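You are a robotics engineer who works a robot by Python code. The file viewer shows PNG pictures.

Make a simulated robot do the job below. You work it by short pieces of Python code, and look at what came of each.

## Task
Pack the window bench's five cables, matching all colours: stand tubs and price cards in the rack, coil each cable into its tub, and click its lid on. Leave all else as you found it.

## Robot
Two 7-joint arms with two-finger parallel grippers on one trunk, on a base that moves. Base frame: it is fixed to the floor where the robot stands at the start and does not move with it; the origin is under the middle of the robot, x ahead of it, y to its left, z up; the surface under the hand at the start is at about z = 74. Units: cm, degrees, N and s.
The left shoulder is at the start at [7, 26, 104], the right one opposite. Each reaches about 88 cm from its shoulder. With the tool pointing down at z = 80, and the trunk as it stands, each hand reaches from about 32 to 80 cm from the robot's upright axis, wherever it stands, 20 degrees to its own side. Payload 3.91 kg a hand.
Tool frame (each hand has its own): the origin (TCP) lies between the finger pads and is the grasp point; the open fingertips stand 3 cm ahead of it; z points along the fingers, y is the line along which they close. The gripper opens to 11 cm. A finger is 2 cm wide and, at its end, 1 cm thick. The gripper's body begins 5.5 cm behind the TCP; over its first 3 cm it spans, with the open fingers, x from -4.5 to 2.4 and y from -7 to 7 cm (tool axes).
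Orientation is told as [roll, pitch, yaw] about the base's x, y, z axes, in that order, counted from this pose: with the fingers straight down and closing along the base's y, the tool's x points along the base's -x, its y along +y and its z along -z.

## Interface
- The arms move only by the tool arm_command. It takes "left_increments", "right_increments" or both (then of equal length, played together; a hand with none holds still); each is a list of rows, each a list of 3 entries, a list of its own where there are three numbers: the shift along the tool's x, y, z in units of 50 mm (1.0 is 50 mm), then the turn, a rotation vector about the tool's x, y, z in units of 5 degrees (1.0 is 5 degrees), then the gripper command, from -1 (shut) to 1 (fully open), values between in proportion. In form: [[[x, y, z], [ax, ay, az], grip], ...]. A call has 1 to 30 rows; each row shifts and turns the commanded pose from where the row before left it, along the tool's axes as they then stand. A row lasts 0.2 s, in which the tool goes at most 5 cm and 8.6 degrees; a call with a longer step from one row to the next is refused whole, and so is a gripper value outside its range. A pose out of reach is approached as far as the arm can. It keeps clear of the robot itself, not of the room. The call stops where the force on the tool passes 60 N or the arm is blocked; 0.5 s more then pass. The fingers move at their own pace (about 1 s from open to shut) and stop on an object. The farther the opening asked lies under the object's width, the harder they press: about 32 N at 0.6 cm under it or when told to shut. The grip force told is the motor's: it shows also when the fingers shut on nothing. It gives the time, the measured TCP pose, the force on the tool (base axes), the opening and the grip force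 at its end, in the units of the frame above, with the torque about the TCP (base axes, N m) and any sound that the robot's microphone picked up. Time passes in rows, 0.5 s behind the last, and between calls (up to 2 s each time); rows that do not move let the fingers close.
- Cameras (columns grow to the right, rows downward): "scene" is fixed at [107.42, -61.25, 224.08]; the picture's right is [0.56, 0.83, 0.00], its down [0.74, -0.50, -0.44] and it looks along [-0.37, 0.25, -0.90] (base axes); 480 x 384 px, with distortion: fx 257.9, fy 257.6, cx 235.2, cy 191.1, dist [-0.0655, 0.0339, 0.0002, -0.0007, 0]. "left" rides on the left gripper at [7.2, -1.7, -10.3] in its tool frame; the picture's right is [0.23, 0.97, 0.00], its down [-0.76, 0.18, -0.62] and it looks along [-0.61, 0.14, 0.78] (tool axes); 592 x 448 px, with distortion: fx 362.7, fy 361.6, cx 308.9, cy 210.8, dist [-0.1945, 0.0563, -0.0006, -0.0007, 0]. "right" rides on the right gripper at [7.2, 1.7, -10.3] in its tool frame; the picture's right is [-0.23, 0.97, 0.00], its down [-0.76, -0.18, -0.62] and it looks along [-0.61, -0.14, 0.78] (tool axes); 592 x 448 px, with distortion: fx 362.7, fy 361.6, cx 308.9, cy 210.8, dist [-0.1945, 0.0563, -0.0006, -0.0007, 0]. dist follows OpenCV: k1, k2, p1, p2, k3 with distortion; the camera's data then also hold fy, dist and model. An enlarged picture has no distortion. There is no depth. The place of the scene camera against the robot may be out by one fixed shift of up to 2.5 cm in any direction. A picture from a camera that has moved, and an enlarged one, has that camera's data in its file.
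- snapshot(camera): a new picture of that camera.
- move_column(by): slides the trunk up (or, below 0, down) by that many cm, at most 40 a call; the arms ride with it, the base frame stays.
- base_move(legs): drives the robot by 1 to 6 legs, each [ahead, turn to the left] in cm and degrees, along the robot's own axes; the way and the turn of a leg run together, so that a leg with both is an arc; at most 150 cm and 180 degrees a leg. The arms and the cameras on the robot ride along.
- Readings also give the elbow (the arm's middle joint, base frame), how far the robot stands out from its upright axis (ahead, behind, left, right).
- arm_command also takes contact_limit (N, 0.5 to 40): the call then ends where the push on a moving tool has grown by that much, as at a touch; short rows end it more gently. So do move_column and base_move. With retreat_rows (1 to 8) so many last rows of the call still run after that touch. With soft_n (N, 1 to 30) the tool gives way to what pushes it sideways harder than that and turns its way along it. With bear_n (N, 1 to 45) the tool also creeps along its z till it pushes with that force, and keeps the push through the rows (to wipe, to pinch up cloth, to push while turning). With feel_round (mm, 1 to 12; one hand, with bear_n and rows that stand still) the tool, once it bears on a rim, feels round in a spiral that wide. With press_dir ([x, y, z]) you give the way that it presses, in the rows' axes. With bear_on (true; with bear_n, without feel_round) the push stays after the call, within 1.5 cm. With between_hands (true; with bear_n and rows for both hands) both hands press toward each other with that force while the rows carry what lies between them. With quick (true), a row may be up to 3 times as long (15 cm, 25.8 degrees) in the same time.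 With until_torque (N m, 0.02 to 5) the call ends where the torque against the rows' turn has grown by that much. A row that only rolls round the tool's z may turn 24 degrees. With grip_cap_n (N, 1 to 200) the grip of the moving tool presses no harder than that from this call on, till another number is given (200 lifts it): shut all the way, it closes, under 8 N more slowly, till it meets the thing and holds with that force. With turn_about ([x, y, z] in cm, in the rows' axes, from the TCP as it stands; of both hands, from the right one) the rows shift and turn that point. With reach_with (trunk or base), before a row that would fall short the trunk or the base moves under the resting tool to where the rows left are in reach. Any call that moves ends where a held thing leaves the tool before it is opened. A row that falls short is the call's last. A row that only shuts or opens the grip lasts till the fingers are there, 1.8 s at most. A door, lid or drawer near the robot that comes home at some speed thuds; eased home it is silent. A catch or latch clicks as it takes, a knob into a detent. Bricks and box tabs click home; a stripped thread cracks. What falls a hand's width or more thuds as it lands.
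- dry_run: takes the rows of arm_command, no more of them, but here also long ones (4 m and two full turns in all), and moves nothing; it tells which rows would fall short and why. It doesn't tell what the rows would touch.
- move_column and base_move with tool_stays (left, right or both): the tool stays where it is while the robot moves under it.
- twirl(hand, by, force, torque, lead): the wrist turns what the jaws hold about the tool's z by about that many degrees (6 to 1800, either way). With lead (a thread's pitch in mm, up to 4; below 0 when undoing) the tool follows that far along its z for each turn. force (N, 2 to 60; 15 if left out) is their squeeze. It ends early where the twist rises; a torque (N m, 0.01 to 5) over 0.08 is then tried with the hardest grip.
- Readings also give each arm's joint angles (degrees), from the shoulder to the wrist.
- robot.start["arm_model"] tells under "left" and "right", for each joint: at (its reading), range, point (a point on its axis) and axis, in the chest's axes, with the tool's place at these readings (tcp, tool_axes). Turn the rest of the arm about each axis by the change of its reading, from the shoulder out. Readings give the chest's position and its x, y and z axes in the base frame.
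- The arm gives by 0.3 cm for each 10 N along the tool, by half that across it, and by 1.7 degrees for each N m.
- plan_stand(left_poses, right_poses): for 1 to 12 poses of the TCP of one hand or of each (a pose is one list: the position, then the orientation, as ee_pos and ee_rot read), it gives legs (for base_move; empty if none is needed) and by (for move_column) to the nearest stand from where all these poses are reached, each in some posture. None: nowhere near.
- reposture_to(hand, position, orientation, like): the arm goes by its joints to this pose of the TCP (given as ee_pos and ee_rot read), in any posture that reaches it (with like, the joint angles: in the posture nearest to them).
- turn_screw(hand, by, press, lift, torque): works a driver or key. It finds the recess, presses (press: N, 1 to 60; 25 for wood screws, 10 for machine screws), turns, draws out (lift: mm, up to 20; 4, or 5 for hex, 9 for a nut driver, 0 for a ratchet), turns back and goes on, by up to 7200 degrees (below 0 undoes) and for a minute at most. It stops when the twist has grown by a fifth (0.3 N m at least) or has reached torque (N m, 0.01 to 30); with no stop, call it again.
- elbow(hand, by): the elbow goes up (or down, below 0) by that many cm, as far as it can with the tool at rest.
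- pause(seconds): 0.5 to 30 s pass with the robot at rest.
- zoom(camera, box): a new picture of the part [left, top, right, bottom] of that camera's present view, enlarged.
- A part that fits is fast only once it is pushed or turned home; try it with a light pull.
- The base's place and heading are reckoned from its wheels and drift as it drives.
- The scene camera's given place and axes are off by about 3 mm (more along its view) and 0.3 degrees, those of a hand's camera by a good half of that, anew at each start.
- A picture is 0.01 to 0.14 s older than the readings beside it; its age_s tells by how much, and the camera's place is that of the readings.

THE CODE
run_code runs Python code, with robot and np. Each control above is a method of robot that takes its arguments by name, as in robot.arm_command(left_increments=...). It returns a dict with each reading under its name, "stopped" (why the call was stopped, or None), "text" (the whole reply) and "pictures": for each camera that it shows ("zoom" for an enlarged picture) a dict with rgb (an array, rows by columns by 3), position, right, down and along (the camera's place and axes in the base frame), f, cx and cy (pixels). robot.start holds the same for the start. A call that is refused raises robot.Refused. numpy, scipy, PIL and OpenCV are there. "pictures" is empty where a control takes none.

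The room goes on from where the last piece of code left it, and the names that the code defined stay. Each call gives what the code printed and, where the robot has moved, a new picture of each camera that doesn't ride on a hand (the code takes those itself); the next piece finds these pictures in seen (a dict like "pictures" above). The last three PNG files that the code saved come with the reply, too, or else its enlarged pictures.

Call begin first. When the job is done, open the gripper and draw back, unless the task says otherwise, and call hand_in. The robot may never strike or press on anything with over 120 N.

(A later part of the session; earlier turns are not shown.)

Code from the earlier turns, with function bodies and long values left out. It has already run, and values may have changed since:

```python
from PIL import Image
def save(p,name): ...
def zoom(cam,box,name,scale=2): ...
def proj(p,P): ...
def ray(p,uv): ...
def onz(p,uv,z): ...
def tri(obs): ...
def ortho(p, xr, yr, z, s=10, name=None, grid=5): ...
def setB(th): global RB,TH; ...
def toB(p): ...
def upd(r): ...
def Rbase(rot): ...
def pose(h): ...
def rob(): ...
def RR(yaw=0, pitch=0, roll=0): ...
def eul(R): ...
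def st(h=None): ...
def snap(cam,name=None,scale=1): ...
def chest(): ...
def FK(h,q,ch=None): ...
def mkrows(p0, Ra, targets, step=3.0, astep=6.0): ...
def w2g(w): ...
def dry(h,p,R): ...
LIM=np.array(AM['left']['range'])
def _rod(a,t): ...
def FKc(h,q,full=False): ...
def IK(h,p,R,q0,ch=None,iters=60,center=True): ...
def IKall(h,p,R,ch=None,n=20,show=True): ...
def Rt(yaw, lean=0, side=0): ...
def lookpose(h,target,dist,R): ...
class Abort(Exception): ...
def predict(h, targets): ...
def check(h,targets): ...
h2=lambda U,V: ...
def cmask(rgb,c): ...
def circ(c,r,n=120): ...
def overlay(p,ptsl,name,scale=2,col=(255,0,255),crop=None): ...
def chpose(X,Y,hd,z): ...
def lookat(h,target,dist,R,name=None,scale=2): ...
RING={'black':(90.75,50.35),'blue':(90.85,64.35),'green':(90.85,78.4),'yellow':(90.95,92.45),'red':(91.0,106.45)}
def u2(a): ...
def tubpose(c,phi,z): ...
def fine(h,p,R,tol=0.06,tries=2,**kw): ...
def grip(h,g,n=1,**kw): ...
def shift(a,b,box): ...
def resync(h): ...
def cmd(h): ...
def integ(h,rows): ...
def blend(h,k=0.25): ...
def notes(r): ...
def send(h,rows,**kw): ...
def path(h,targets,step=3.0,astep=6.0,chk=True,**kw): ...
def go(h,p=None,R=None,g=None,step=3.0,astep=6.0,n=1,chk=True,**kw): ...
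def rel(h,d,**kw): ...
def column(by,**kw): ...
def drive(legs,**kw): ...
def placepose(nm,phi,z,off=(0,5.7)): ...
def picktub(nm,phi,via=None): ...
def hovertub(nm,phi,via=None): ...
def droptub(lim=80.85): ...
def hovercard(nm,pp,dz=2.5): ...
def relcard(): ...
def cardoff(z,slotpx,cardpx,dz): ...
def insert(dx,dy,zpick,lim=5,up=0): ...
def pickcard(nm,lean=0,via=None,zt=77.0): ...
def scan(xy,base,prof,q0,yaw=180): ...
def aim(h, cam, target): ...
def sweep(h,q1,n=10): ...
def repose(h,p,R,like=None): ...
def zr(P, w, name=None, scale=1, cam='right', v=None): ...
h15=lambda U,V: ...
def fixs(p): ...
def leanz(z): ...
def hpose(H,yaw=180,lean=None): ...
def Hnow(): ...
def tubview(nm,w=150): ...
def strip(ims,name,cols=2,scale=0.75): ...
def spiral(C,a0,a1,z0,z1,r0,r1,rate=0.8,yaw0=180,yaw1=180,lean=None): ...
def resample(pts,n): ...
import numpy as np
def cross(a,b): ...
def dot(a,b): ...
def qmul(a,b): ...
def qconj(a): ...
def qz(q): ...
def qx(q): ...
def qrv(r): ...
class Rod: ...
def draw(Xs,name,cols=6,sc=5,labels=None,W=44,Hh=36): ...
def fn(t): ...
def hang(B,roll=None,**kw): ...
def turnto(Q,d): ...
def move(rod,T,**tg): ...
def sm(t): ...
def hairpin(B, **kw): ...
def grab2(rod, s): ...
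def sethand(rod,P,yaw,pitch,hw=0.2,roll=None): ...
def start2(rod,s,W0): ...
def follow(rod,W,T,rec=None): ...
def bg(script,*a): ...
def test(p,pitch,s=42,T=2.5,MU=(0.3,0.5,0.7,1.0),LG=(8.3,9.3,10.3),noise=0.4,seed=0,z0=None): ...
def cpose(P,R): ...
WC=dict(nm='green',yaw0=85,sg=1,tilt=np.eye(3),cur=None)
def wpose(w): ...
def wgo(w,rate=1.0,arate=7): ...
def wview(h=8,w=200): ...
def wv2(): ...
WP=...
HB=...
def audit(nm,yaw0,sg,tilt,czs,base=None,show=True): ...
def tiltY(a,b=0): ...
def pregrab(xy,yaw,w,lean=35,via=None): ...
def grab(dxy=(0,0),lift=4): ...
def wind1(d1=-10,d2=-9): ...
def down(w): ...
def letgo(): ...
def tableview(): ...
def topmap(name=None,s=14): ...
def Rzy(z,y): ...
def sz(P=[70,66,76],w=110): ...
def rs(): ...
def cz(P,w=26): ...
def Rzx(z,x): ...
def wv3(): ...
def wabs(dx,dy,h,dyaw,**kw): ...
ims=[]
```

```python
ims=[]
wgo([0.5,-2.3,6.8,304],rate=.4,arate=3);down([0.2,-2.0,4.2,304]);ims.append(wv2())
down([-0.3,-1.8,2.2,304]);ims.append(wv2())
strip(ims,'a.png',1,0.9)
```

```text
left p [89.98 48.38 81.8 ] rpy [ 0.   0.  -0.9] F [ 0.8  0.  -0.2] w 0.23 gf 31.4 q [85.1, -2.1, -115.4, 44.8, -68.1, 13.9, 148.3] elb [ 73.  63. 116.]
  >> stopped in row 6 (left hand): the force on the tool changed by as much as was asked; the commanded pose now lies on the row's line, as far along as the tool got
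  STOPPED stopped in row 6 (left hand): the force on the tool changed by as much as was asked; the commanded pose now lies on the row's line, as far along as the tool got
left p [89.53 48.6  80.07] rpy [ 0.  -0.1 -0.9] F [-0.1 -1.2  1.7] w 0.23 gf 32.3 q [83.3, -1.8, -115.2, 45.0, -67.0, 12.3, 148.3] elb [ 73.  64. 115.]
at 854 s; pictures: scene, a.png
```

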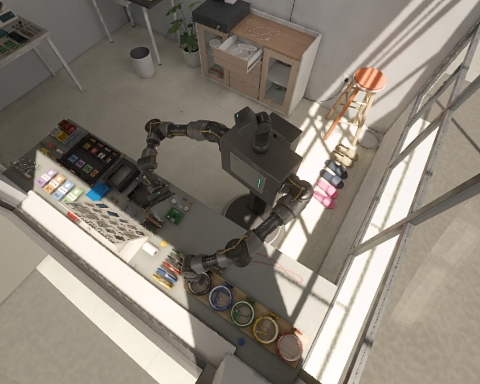

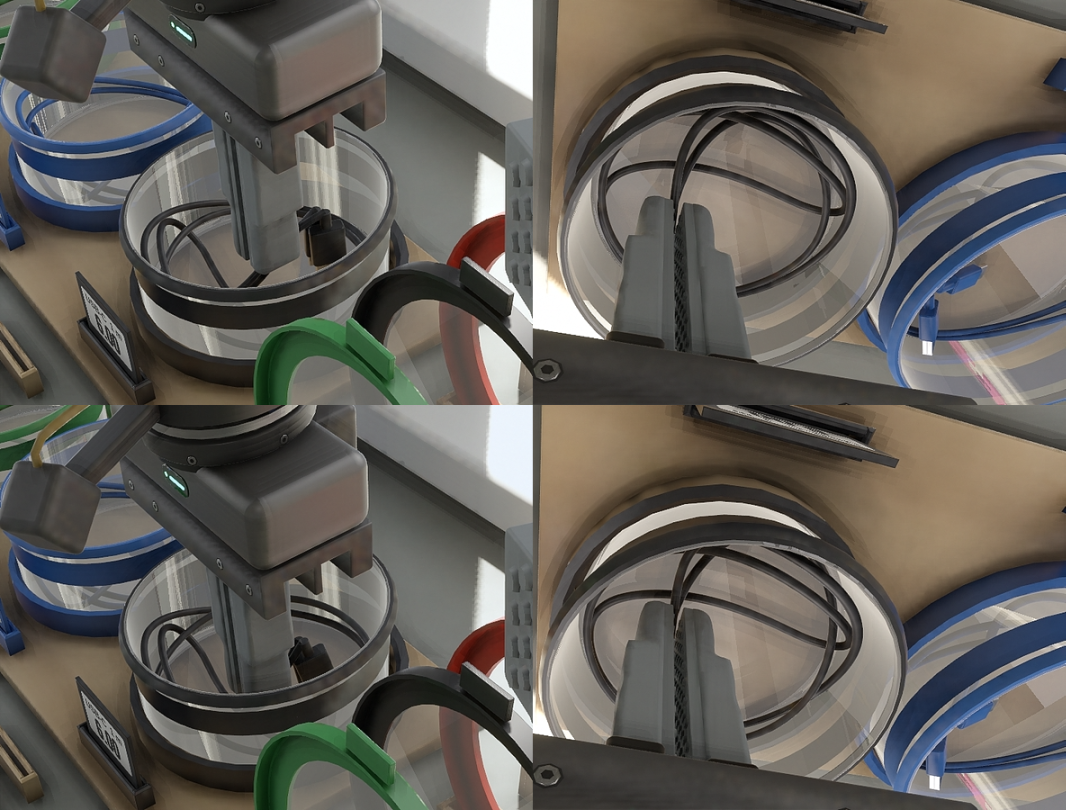

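```python
down([-1.5,-1.8,2.2,304]);ims=[wv2()]
grip('left',w2g(1.1),n=3);rel('left',[0,-0.6,0.2],step=0.3,contact_limit=2.5);rel('left',[0,0.3,3.8],step=0.4);grip('left',w2g(2.0));ims.append(wv2());rel('left',[0,2,6],step=0.8);ims.append(wv2());strip(ims,'a.png',1,0.8);st('left')
```

```text
left p [88.32 48.55 79.51] rpy [ 0.  -0.1 -0.9] F [ 0.4 -0.6 -0.4] w 0.23 gf 32.4 q [82.9, 0.1, -113.4, 50.2, -67.2, 9.0, 150.9] elb [ 73.  65. 115.]
left p [88.24 50.23 89.57] rpy [ 0.  -0.1 -0.9] F [0.6 0.3 0.4] w 2.0 gf 0.0 q [93.0, 6.5, -108.0, 63.8, -75.1, 10.3, 155.7] elb [ 74.  69. 121.]
at 863 s; pictures: scene, a.png
```

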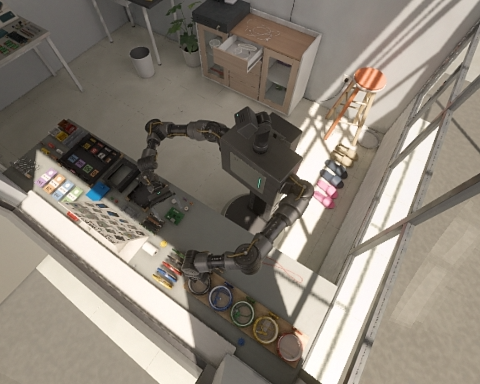

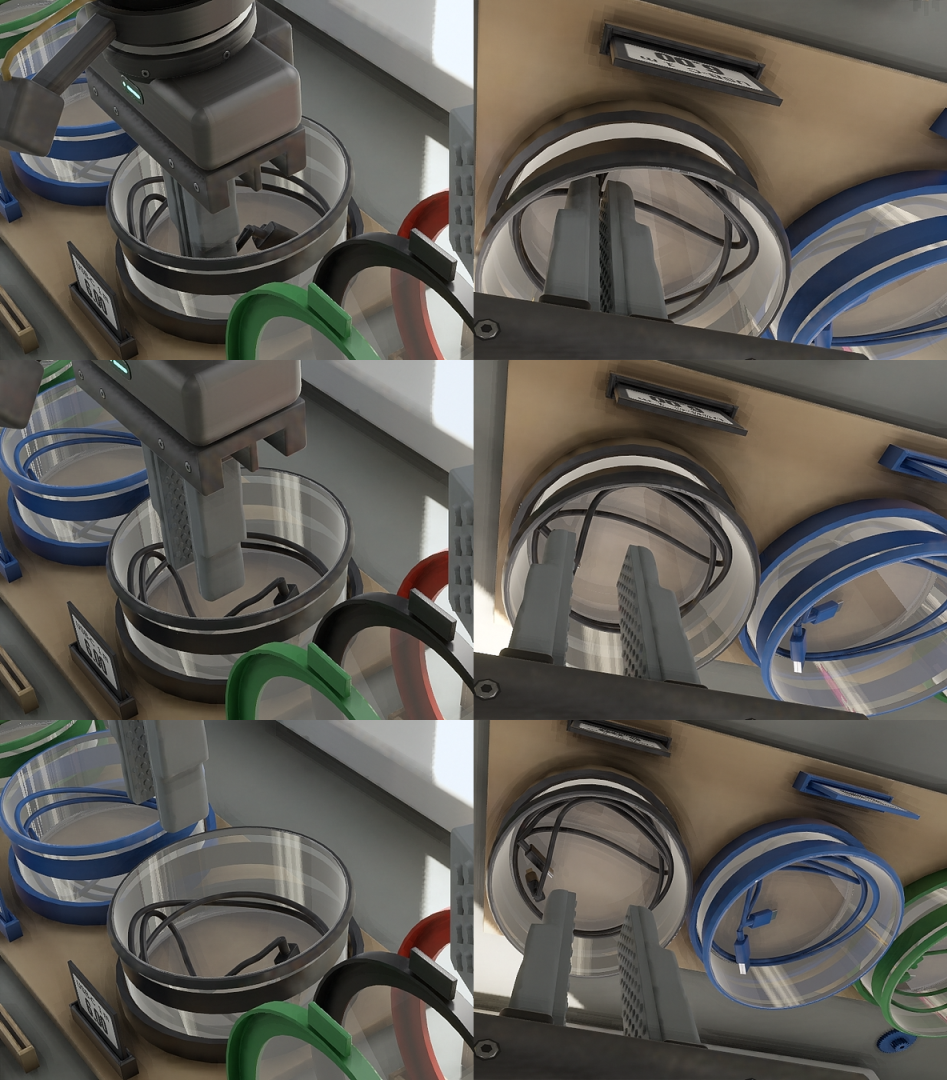

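```python
path('left',[(np.array([84,56,97.]),Rt(310),w2g(3)),(np.array([66,52,98.]),Rt(270,25),w2g(9))],step=2,astep=7);st('left')
vl=snap('left','a.png',1.6)
ortho(vl,(52,78),(48,104),73.8,s=20,name='b.png',grid=1)
WPold=WP.copy()
WP=np.array([[4,0,50,0],[4,0,42,0],[0.7,6.2,33,3],[4.7,-2.6,23.3,3],[5.3,-4.5,25,45],[3.6,-6,23.5,90],[0.75,-8.6,23,130],[-2.1,-8.5,21,170],[-4,-6.4,18.5,210],[-3.9,-4.7,16,247],[-2.5,-3,14,282],[-.2,-2.6,10,297],[-.2,-1.9,7.2,300],[-1.5,-1.8,2.2,300]],float)
```

```text
left p [65.84 51.88 97.86] rpy [ -0.1  24.9 -89.9] F [-0.1  0.  -0.6] w 8.99 gf 0.0 q [117.4, -7.9, -119.9, 113.8, -70.9, 26.5, 120.0] elb [ 69.  60. 136.]
at 867 s; pictures: scene, a.png, b.png
```

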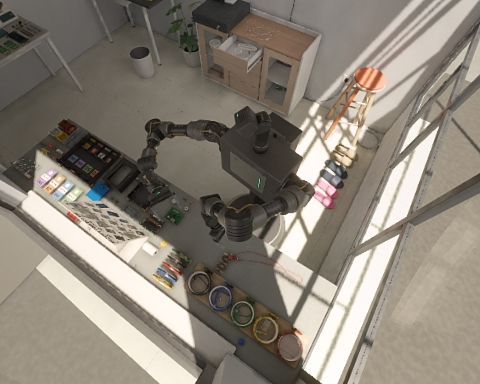

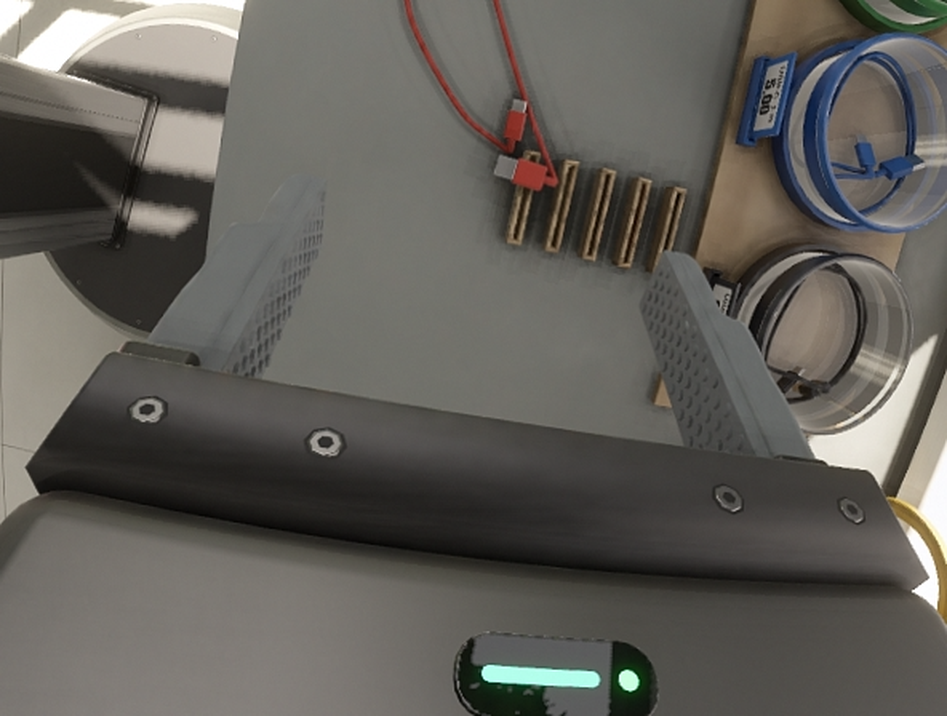

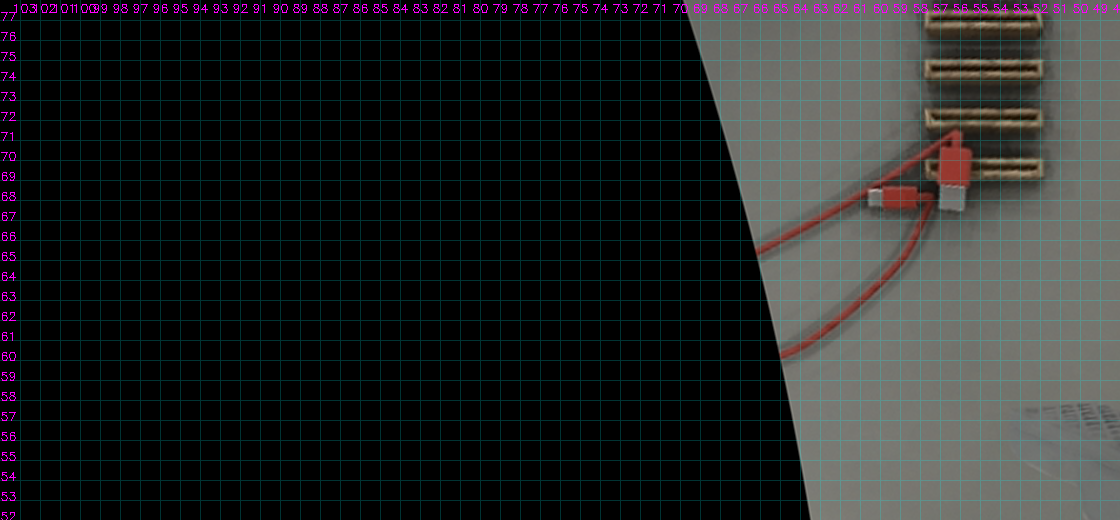

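```python
import time
def audit(nm,yaw0,sg,tilt,czs,base=None,show=False):
    base=rob() if base is None else base;old=dict(WC);WC.update(nm=nm,yaw0=yaw0,sg=sg,tilt=tilt)
    qq=np.array([125,40,-125,80,-70,20,-140.*sg]);rows=[]
    for k in range(len(WP)-1):
        cz=czs[0] if k<2 else czs[1] if k<6 else czs[2];ch=chpose(*base,cz);o=[]
        for t in np.linspace(0,1,4):
            p_,R_=wpose(WP[k]+(WP[k+1]-WP[k])*t);qq,e,m=IK('left',p_,R_,qq,ch,iters=40 if k+t==0 else 14);H=p_+HB@R_.T
            pts=FK('left',qq,ch)[2]
            o.append([e,-m,pts[3][1],H[:,0].max(),H[:,1].max(),pts[5][1]])
        o=np.max(o,0);rows.append(o)
        if show: print(k,np.round(qq),'err %.1f marg %.0f elbY %.0f X %.1f Y %.1f wristY %.1f'%(o[0],-o[1],o[2],o[3],o[4],o[5]))
    WC.update(old);o=np.max(rows,0);print(nm,yaw0,sg,czs,np.round(base),'err %.1f marg %.0f elbY %.0f X %.1f Y %.1f wristY %.1f'%(o[0],-o[1],o[2],o[3],o[4],o[5]))
t0=time.time()
for base in[(25.75,48.24,-8.5),(30,54,-8.5),(30,60,-8.5),(30,58,10)]:
    audit('red',385,-1,tiltY(15),(138,128,120),base)
print(time.time()-t0)
audit('red',385,-1,tiltY(15),(138,128,120),(30,56,-8.5),show=True)
```

```text
red 385 -1 (138, 128, 120) [26. 48. -8.] err 35.0 marg 0 elbY 97 X 107.1 Y 114.6 wristY 102.1
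red 385 -1 (138, 128, 120) [30. 54. -8.] err 1.4 marg 0 elbY 105 X 107.1 Y 114.6 wristY 104.6
red 385 -1 (138, 128, 120) [30. 60. -8.] err 0.6 marg 0 elbY 109 X 107.1 Y 114.6 wristY 104.6
red 385 -1 (138, 128, 120) [30 58 10] err 32.9 marg 0 elbY 101 X 107.1 Y 114.6 wristY 103.1
1.4709460735321045
0 [ 114.   47. -129.   62.  -84.   10.  134.] err 1.0 marg 0 elbY 103 X 98.6 Y 112.1 wristY 102.0
1 [ 101.   46. -119.   72.  -81.    1.  146.] err 0.3 marg 0 elbY 103 X 98.6 Y 112.1 wristY 102.0
2 [  99.   51. -117.   57.  -80.    1.  127.] err 0.2 marg 0 elbY 104 X 98.1 Y 114.6 wristY 104.6
3 [  99.   43. -120.   44.  -81.    7.   79.] err 0.0 marg 3 elbY 104 X 101.3 Y 114.6 wristY 104.6
4 [  98.   40. -120.   44.  -80.    7.   37.] err 0.0 marg 3 elbY 100 X 104.3 Y 113.5 wristY 103.5
5 [  95.   34. -121.   35.  -80.   10.   -5.] err 0.0 marg 4 elbY 98 X 106.1 Y 112.9 wristY 100.9
6 [ 106.   35. -128.   50.  -82.   14.  -35.] err 0.6 marg 0 elbY 96 X 107.1 Y 111.9 wristY 98.8
7 [ 107.   40. -126.   67.  -80.    9.  -63.] err 0.0 marg 2 elbY 99 X 107.1 Y 107.0 wristY 95.6
8 [ 106.   46. -125.   80.  -79.    4.  -92.] err 0.0 marg 4 elbY 102 X 105.9 Y 103.7 wristY 94.0
9 [ 105.   52. -124.   85.  -78.   -1. -128.] err 0.0 marg 5 elbY 105 X 101.8 Y 104.5 wristY 96.7
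10 [  98.   55. -122.   81.  -74.   -4. -148.] err 0.0 marg 6 elbY 106 X 95.5 Y 107.6 wristY 99.7
11 [  94.   54. -121.   77.  -72.   -4. -152.] err 0.0 marg 9 elbY 106 X 95.5 Y 107.7 wristY 99.8
12 [  86.   51. -118.   73.  -67.   -6. -152.] err 0.0 marg 12 elbY 106 X 95.5 Y 107.7 wristY 99.8
red 385 -1 (138, 128, 120) [30. 56. -8.] err 1.0 marg 0 elbY 106 X 107.1 Y 114.6 wristY 104.6
at 867 s; pictures: none, as the robot has not moved
```

```python
print(LIM['left'] if isinstance(LIM,dict) else LIM)
def aud2(yaw0,sg,tilt,czs,base):
    old=dict(WC);WC.update(nm='red',yaw0=yaw0,sg=sg,tilt=tilt)
    qq=np.array([125,40,-125,80,-70,20,-140.*sg]);o=[]
    for k in range(len(WP)):
        cz=czs[0] if k<2 else czs[1] if k<6 else czs[2];ch=chpose(*base,cz)
        p_,R_=wpose(WP[k]);qq,e,m=IK('left',p_,R_,qq,ch,iters=50 if k==0 else 25);H=p_+HB@R_.T;pts=FK('left',qq,ch)[2]
        o.append([e,-m,pts[3][1],H[:,0].max(),H[:,1].max()])
    WC.update(old);return np.max(o,0)
rng=np.random.default_rng(0);res=[];t0=time.time()
while time.time()-t0<50:
    xx=[rng.uniform(365,400),rng.uniform(8,20),rng.uniform(0,15),rng.uniform(136,142),rng.uniform(126,138),rng.uniform(120,132),rng.uniform(28,34),rng.uniform(52,62),rng.uniform(-25,5)]
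    o=aud2(xx[0],-1,tiltY(xx[1],xx[2]),xx[3:6],xx[6:9])
    sc=min(-o[1],(107-o[2])*3,(115.5-o[4])*6,(108.5-o[3])*6)-10*o[0];res.append((sc,xx,o))
res.sort(key=lambda r:-r[0]);print(len(res))
for r in res[:8]: print(round(r[0],1),np.round(r[1]),np.round(r[2],1))
```

```text
[[ -66.  170.]
 [ -23.  147.]
 [-147.  147.]
 [   2.  144.]
 [ -84.   84.]
 [-115.  115.]
 [-172.  172.]]
303
2.6 [371.  12.  10. 140. 134. 129.  28.  53.   1.] [  0.   -2.6 104.7 104.3 114.3]
2.5 [396.  14.  14. 141. 137. 122.  28.  53.   1.] [  0.   -2.8 106.  103.8 115.1]
1.9 [375.  16.  11. 138. 137. 128.  32.  55.   5.] [  0.   -3.  106.4 104.3 114. ]
1.7 [392.  17.  10. 141. 131. 124.  33.  53.   4.] [  0.   -2.2 106.4 104.5 114.5]
1.5 [398.  16.  13. 138. 138. 130.  32.  53.   2.] [  0.   -1.5 106.4 104.  114.7]
1.4 [369.  13.   8. 140. 130. 123.  33.  52.   4.] [  0.   -1.4 106.1 104.8 114. ]
1.4 [365.  14.   3. 142. 137. 132.  32.  57.  -0.] [  0.   -1.4 106.3 105.6 113.4]
1.1 [374.  11.   9. 137. 129. 131.  29.  54.   2.] [  0.   -1.1 104.6 104.6 114.6]
at 867 s; pictures: none, as the robot has not moved
```

```python
audit('red',375,-1,tiltY(14,11),(140,134,128),(30,54,0),show=True)
print(robot.dry_run(left_increments=[[[0,0,-8],[0,0,0],0]])['text'][:400])
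```

```text
0 [ 105.   44. -113.   64.  -78.   -2.  126.] err 0.0 marg 3 elbY 104 X 96.7 Y 111.7 wristY 101.9
1 [  94.   43. -107.   76.  -75.  -12.  137.] err 0.0 marg 6 elbY 104 X 96.7 Y 111.7 wristY 101.9
2 [  85.   45. -100.   54.  -69.  -11.  113.] err 0.0 marg 6 elbY 105 X 96.9 Y 114.2 wristY 104.5
3 [  87.   38. -101.   44.  -70.   -8.   68.] err 0.0 marg 14 elbY 104 X 100.3 Y 114.2 wristY 104.5
4 [  86.   36. -102.   46.  -69.   -8.   27.] err 0.0 marg 13 elbY 101 X 102.5 Y 112.6 wristY 102.9
5 [  86.   32. -102.   42.  -70.   -8.  -13.] err 0.0 marg 14 elbY 100 X 103.9 Y 112.3 wristY 100.2
6 [  93.   34. -110.   58.  -72.   -6.  -39.] err 0.0 marg 9 elbY 99 X 104.3 Y 110.7 wristY 97.7
7 [  92.   38. -110.   70.  -71.  -10.  -72.] err 0.0 marg 11 elbY 101 X 104.3 Y 104.9 wristY 94.8
8 [  90.   44. -110.   80.  -70.  -14. -104.] err 0.0 marg 13 elbY 104 X 102.6 Y 103.5 wristY 94.4
9 [  88.   48. -112.   81.  -65.  -15. -142.] err 0.0 marg 14 elbY 106 X 97.7 Y 105.2 wristY 97.5
10 [  86.   48. -118.   75.  -56.  -13. -162.] err 0.0 marg 10 elbY 107 X 93.2 Y 108.2 wristY 100.5
11 [  84.   45. -122.   70.  -51.  -10. -164.] err 0.0 marg 8 elbY 106 X 93.9 Y 108.2 wristY 100.5
12 [  78.   41. -124.   65.  -46.  -10. -163.] err 0.0 marg 8 elbY 105 X 93.9 Y 108.1 wristY 100.5
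red 375 -1 (140, 134, 128) [30 54  0] err 0.0 marg 3 elbY 107 X 104.3 Y 114.2 wristY 104.5
left hand would fall short: row 1 (row 1: the arm would meet the robot's body; short by 22.5 cm and 0.0 degrees; no clear posture reaches the last pose from here; it does with the base 20.0 cm ahead and 0.0 to the left; it does with the tool turned by [-25.0, 13.0, -9.0] degrees about the base axes; with reach_with the robot looks for a place from which the rows are in reach)
at 867 s; pictures: scene
```

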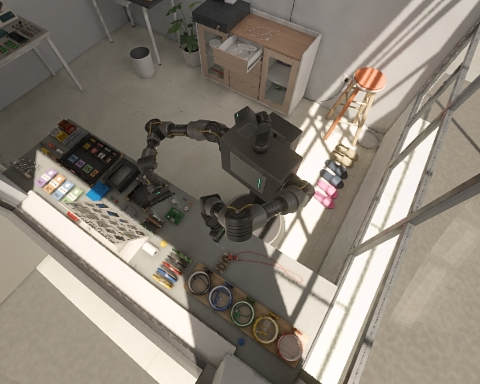

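```python
for base in[(30,48,0),(33,48.5,0),(31,50,3)]: audit('red',385,-1,tiltY(14,11),(140,134,128),base)
im=pregrab((64.65,62.5),305,7.5,lean=15,via=(np.array([66,60,90.]),Rt(300,15)))
(im if isinstance(im,Image.Image) else Image.fromarray(im)).save('a.png')
```

```text
red 385 -1 (140, 134, 128) [30 48  0] err 0.0 marg 2 elbY 102 X 104.4 Y 114.8 wristY 105.0
red 385 -1 (140, 134, 128) [33. 48.  0.] err 0.0 marg 2 elbY 104 X 104.4 Y 114.8 wristY 105.0
red 385 -1 (140, 134, 128) [31 50  3] err 0.0 marg 3 elbY 103 X 104.4 Y 114.8 wristY 105.0
left p [64.62 62.61 78.86] rpy [ -0.1  15.2 -55.2] F [0.3 1.  0. ] w 7.48 gf 0.2 q [88.5, 15.8, -126.6, 115.3, -66.3, -4.7, 140.1] elb [ 74.  75. 118.]
at 870 s; pictures: scene, a.png
```

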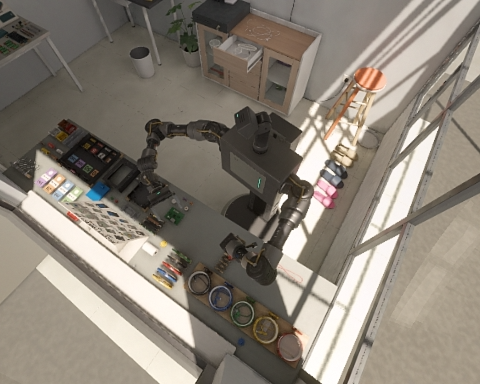

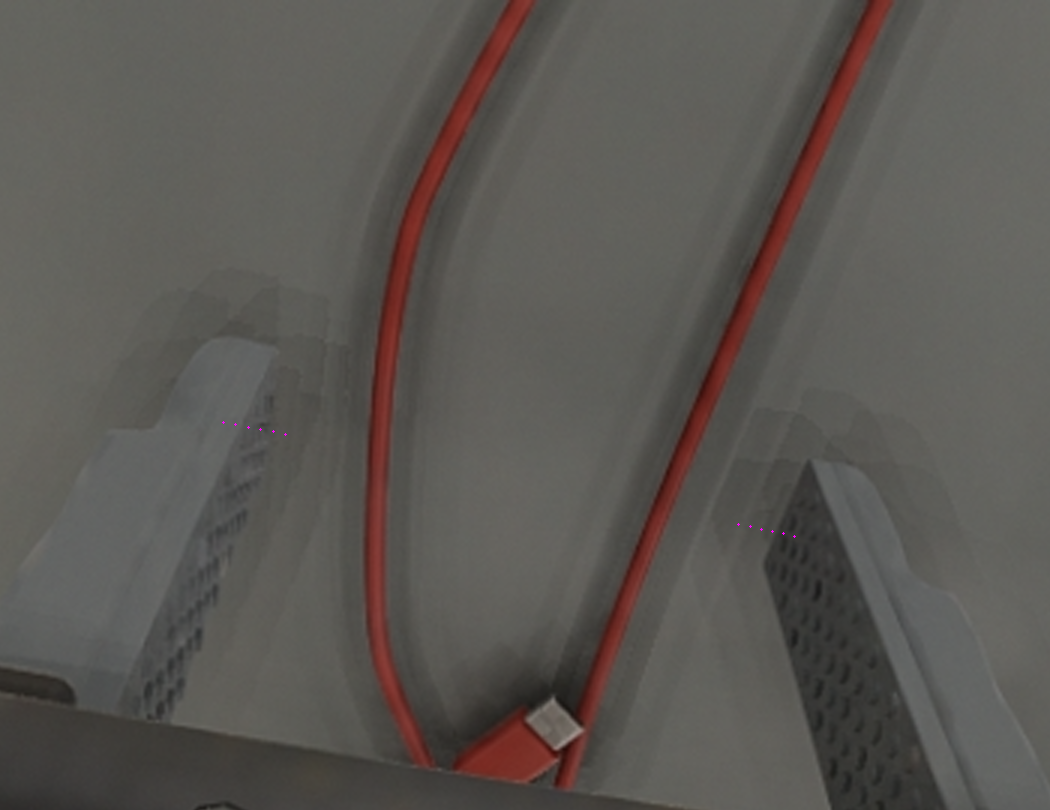

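```python
im=grab((0,0),lift=8)
im.save('a.png') if isinstance(im,Image.Image) else Image.fromarray(im).save('a.png');zr([66,60,78],130,'b.png',1.4);
```

```text
>> stopped in row 5 (left hand): the force on the tool changed by as much as was asked; the commanded pose now lies on the row's line, as far along as the tool got
  STOPPED stopped in row 5 (left hand): the force on the tool changed by as much as was asked; the commanded pose now lies on the row's line, as far along as the tool got
touch [64.62 62.44 73.87]
left p [64.64 62.76 77.18] rpy [  0.   15.2 -55.2] F [0.2 0.5 0. ] w 0.38 gf 32.2 q [86.3, 15.6, -127.2, 113.0, -65.8, -6.1, 138.4] elb [ 74.  75. 116.]
left p [64.69 63.19 85.3 ] rpy [  0.   15.2 -55.2] F [-0.3 -0.3  0.8] w 0.33 gf 31.8 q [95.8, 18.8, -122.1, 123.1, -70.2, 1.1, 143.8] elb [ 74.  77. 123.]
at 880 s; pictures: scene, a.png, b.png
```

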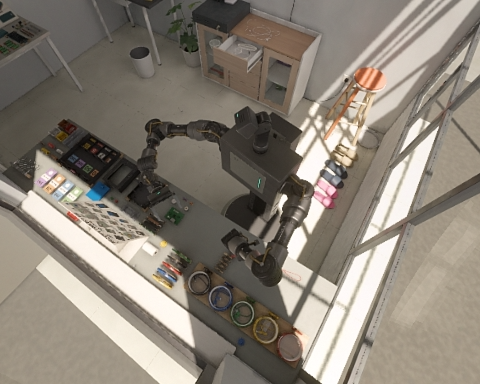

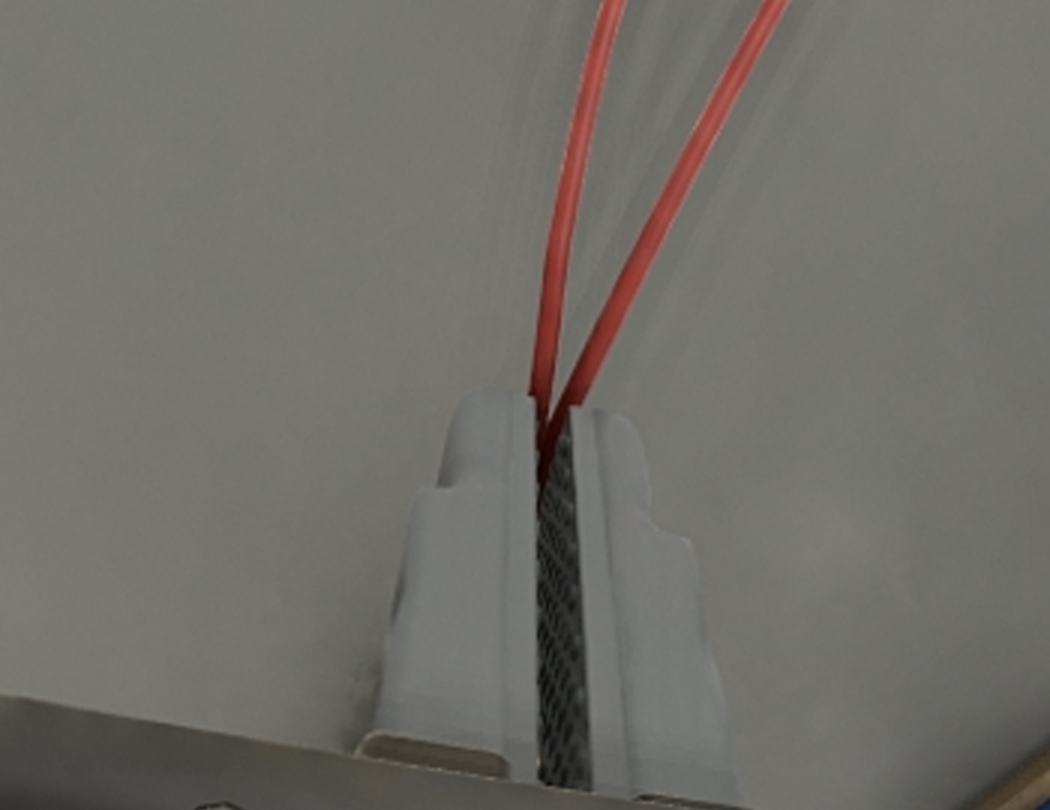

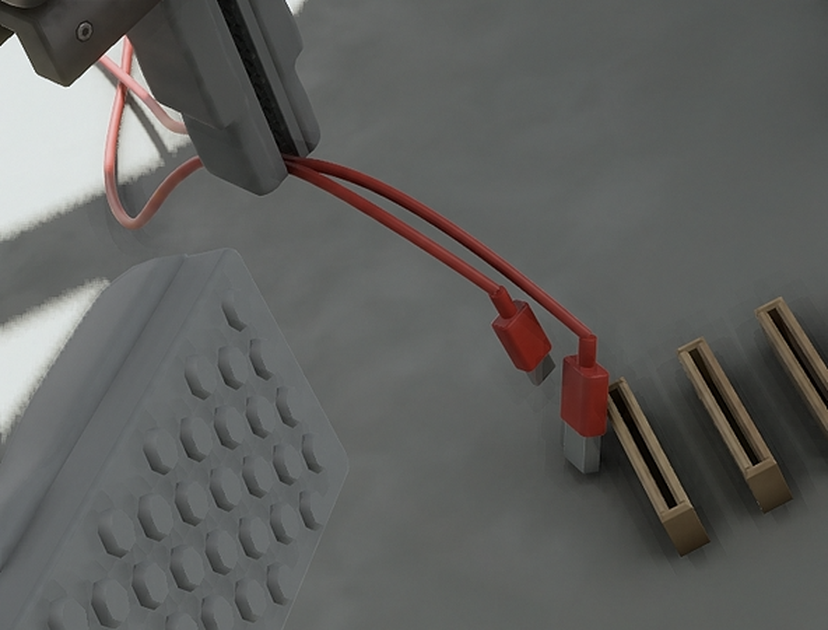

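```python
Rq=Rt(278,12)
path('left',[(*cpose([68,69,84],Rt(290,12)),-1),(*cpose([69,73,78],Rq),-1),(*cpose([68.5,77,74.8],Rq),-1),(*cpose([68.3,79,74.5],Rq),-1)],step=0.8,astep=4)
grip('left',w2g(2.0),n=3);rel('left',[0,-1,6],step=1);go('left',[68,70,92],Rt(270,30),w2g(6))
vl=snap('left','a.png',1.6);ortho(vl,(56,78),(60,96),73.8,s=28,name='b.png',grid=1);topmap('c.png',s=10);
```

```text
at 891 s; pictures: scene, a.png, b.png, c.png
```

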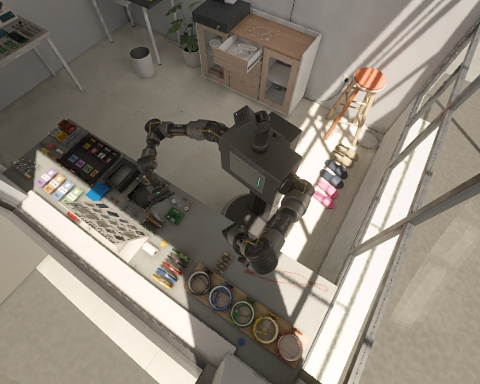

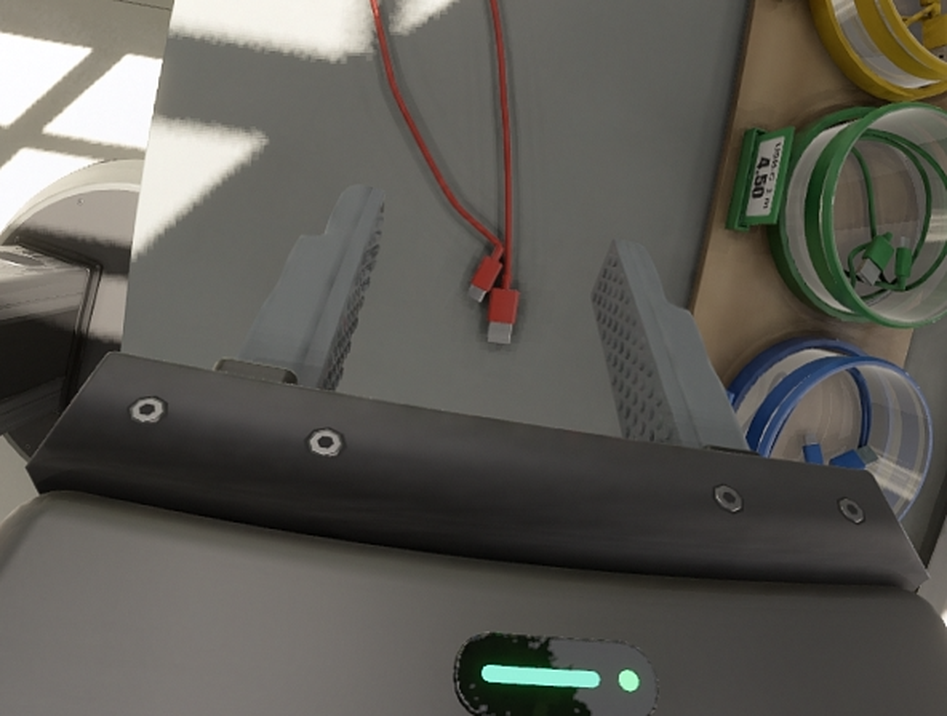

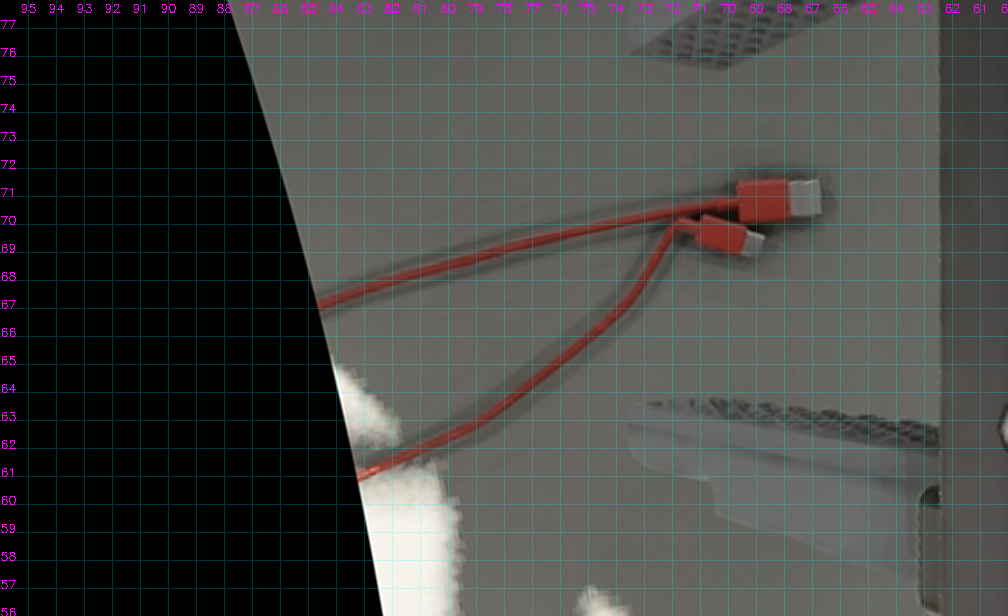

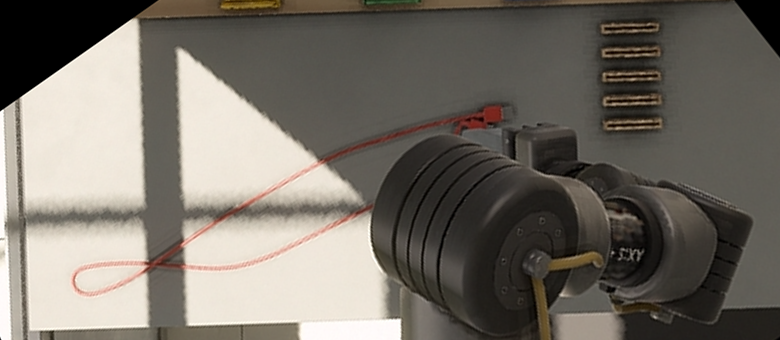

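```python
column(4,tool_stays='right')
im=pregrab((69.1,73.5),293,4.6,lean=35)
im.save('a.png') if isinstance(im,Image.Image) else Image.fromarray(im).save('a.png')
```

```text
left p [69.34 72.63 78.73] rpy [  0.1  34.9 -67.1] F [0. 0. 0.] w 4.58 gf 0.0 q [85.0, 11.6, -140.4, 94.3, -71.0, 5.6, 113.0] elb [ 74.  73. 119.]
at 895 s; pictures: scene, a.png
```

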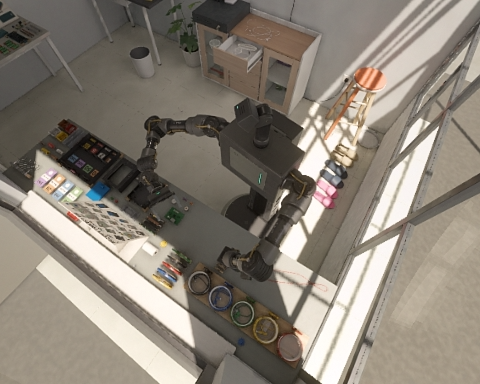

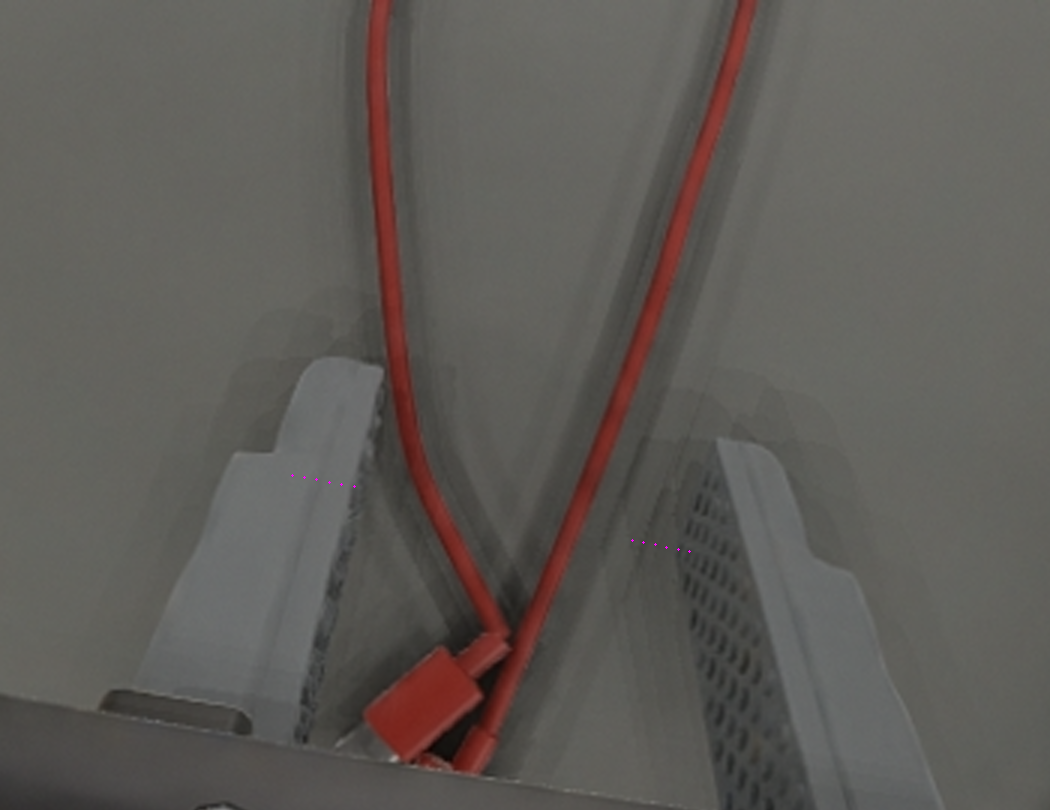

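```python
im=grab((0.05,0),lift=5)
im.save('a.png') if isinstance(im,Image.Image) else Image.fromarray(im).save('a.png');zr([70,72,77],120,'b.png',1.2);
```

```text
>> stopped in row 5 (left hand): the force on the tool changed by as much as was asked; the commanded pose now lies on the row's line, as far along as the tool got
  STOPPED stopped in row 5 (left hand): the force on the tool changed by as much as was asked; the commanded pose now lies on the row's line, as far along as the tool got
touch [69.15 73.59 73.92]
left p [69.52 72.72 77.03] rpy [  0.1  34.9 -67.1] F [-0.2 -0.9  1. ] w 0.27 gf 32.0 q [82.8, 11.0, -140.8, 91.2, -70.4, 5.0, 111.8] elb [ 74.  73. 118.]
left p [69.7  73.21 81.95] rpy [  0.1  34.9 -67.1] F [-0.1 -0.4 -0.2] w 0.27 gf 31.7 q [88.9, 13.9, -138.4, 99.4, -73.7, 6.3, 114.0] elb [ 74.  75. 122.]
at 902 s; pictures: scene, a.png, b.png
```

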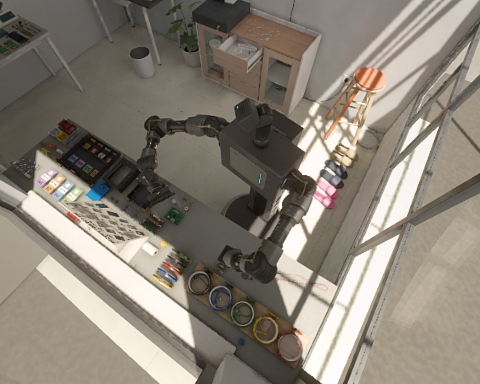

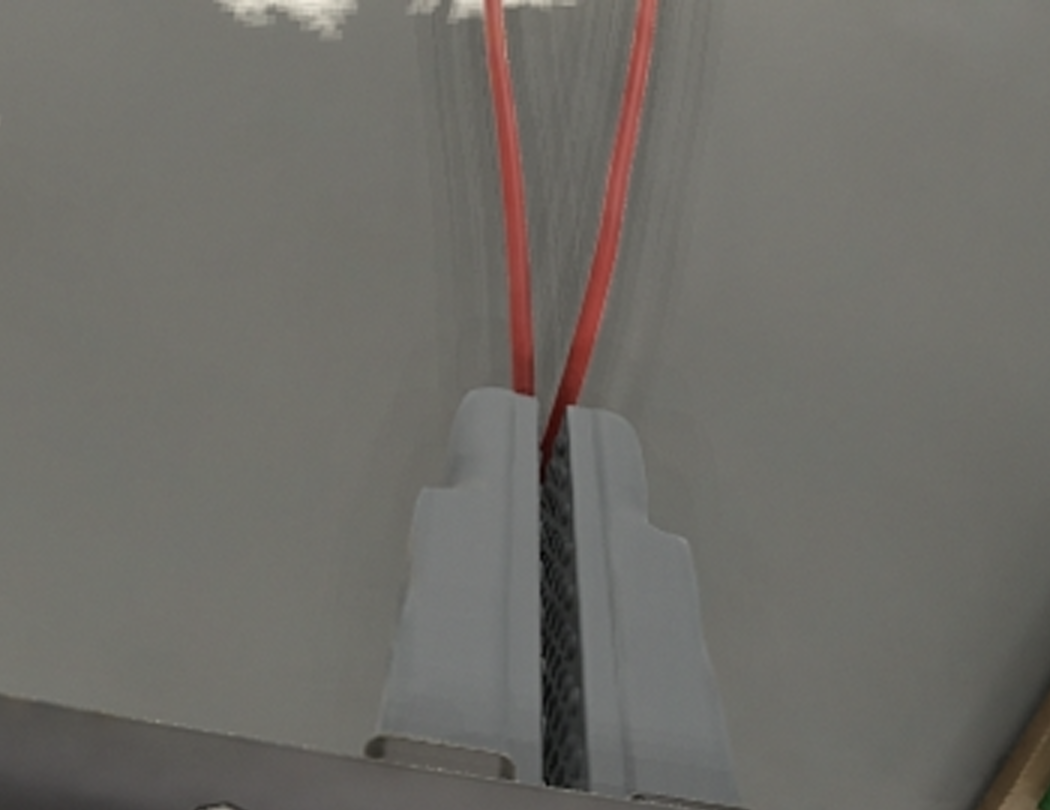

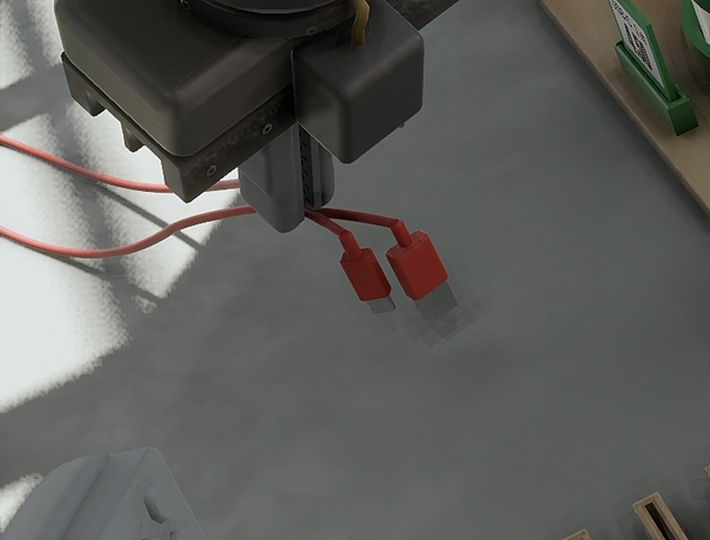

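```python
path('left',[(*cpose([72,76,93],Rt(285,20)),-1),(*cpose([75,76,108],Rt(275,5)),-1)],step=1.5)
column(15,tool_stays='right');st('left')
go('left',[78,72,128.5],Rt(270),step=1.2);st('left')
drive([[5,0],[0,8.5]]);st()
snap('right','a.png',1.6);
```

```text
left p [ 74.99  76.62 126.03] rpy [ -0.1   4.9 -85. ] F [-0.2 -0.9  0.2] w 0.34 gf 32.0 q [133.9, 43.7, -129.2, 120.3, -74.6, 22.5, 81.4] elb [ 62.  94. 158.]
left p [ 78.05  72.04 128.66] rpy [ -0.   -0.2 -89.8] F [ 0.2 -0.2  0.6] w 0.34 gf 31.9 q [132.8, 39.4, -125.3, 112.7, -72.2, 27.1, 76.1] elb [ 63.  92. 159.]
robot [30.56 47.6   0.1 ] None
left p [ 78.75  78.91 128.67] rpy [  0.2  -0.2 -81.1] F [ 0.1 -0.5  0.6] w 0.27 gf 32.2 q [132.8, 39.5, -125.2, 112.8, -72.2, 27.0, 76.2] elb [ 61.  96. 160.]
right p [ 80.5   27.12 104.81] rpy [   0.4   78.3 -104.3] F [ 0.7 -0.2  1. ] w 10.97 gf 0.1 q [36.0, 55.0, -64.5, 96.6, -18.1, 30.3, -135.6] elb [ 53.  -8. 121.]
robot [30.56 47.6   0.1 ] chest z 139.7 t 913.9
at 915 s; pictures: scene, a.png
```

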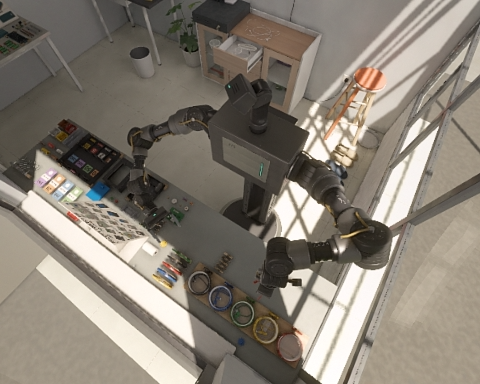

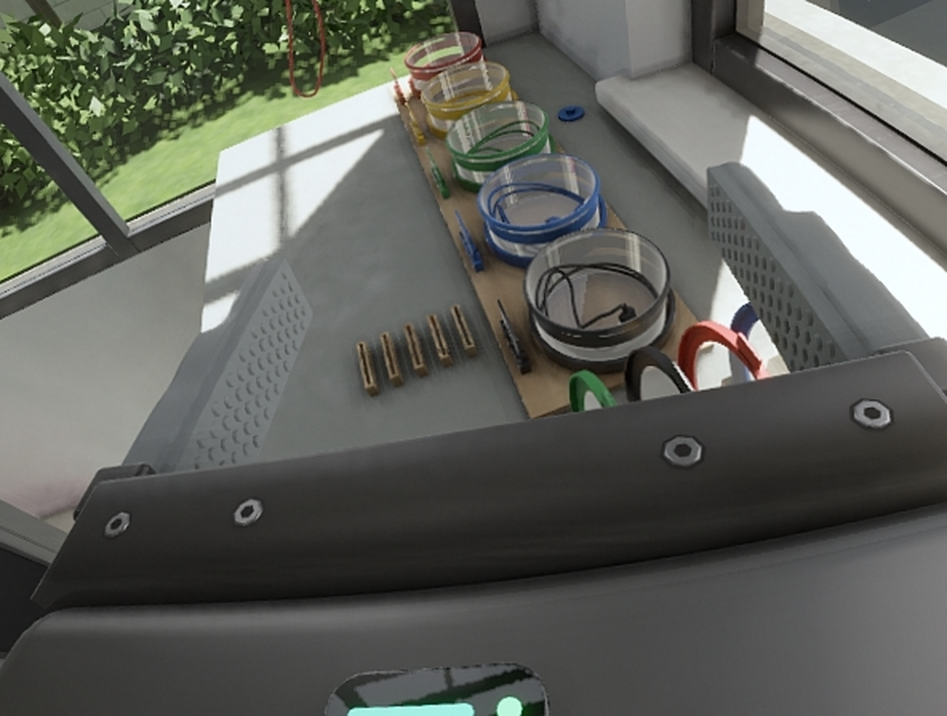

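```python
po,Ro=aim('right',np.array([80,50,114.]),[91,106.45,86]);print(po)
go('right',po,Ro,step=2);st('right')
vr=zr([91,92,79],230)
overlay(vr,[circ([*RING[k],79.2],6.05) for k in RING],'a.png',scale=2);
```

```text
[ 79.33602104  59.90269324 106.10596437]
right p [ 79.08  60.07 106.07] rpy [  0.6  86.1 -95.2] F [-0.3  0.3 -0.3] w 10.97 gf 0.0 q [41.1, 15.8, -71.4, 86.0, -16.9, 12.7, -139.5] elb [ 63.  14. 112.]
at 922 s; pictures: scene, a.png
```

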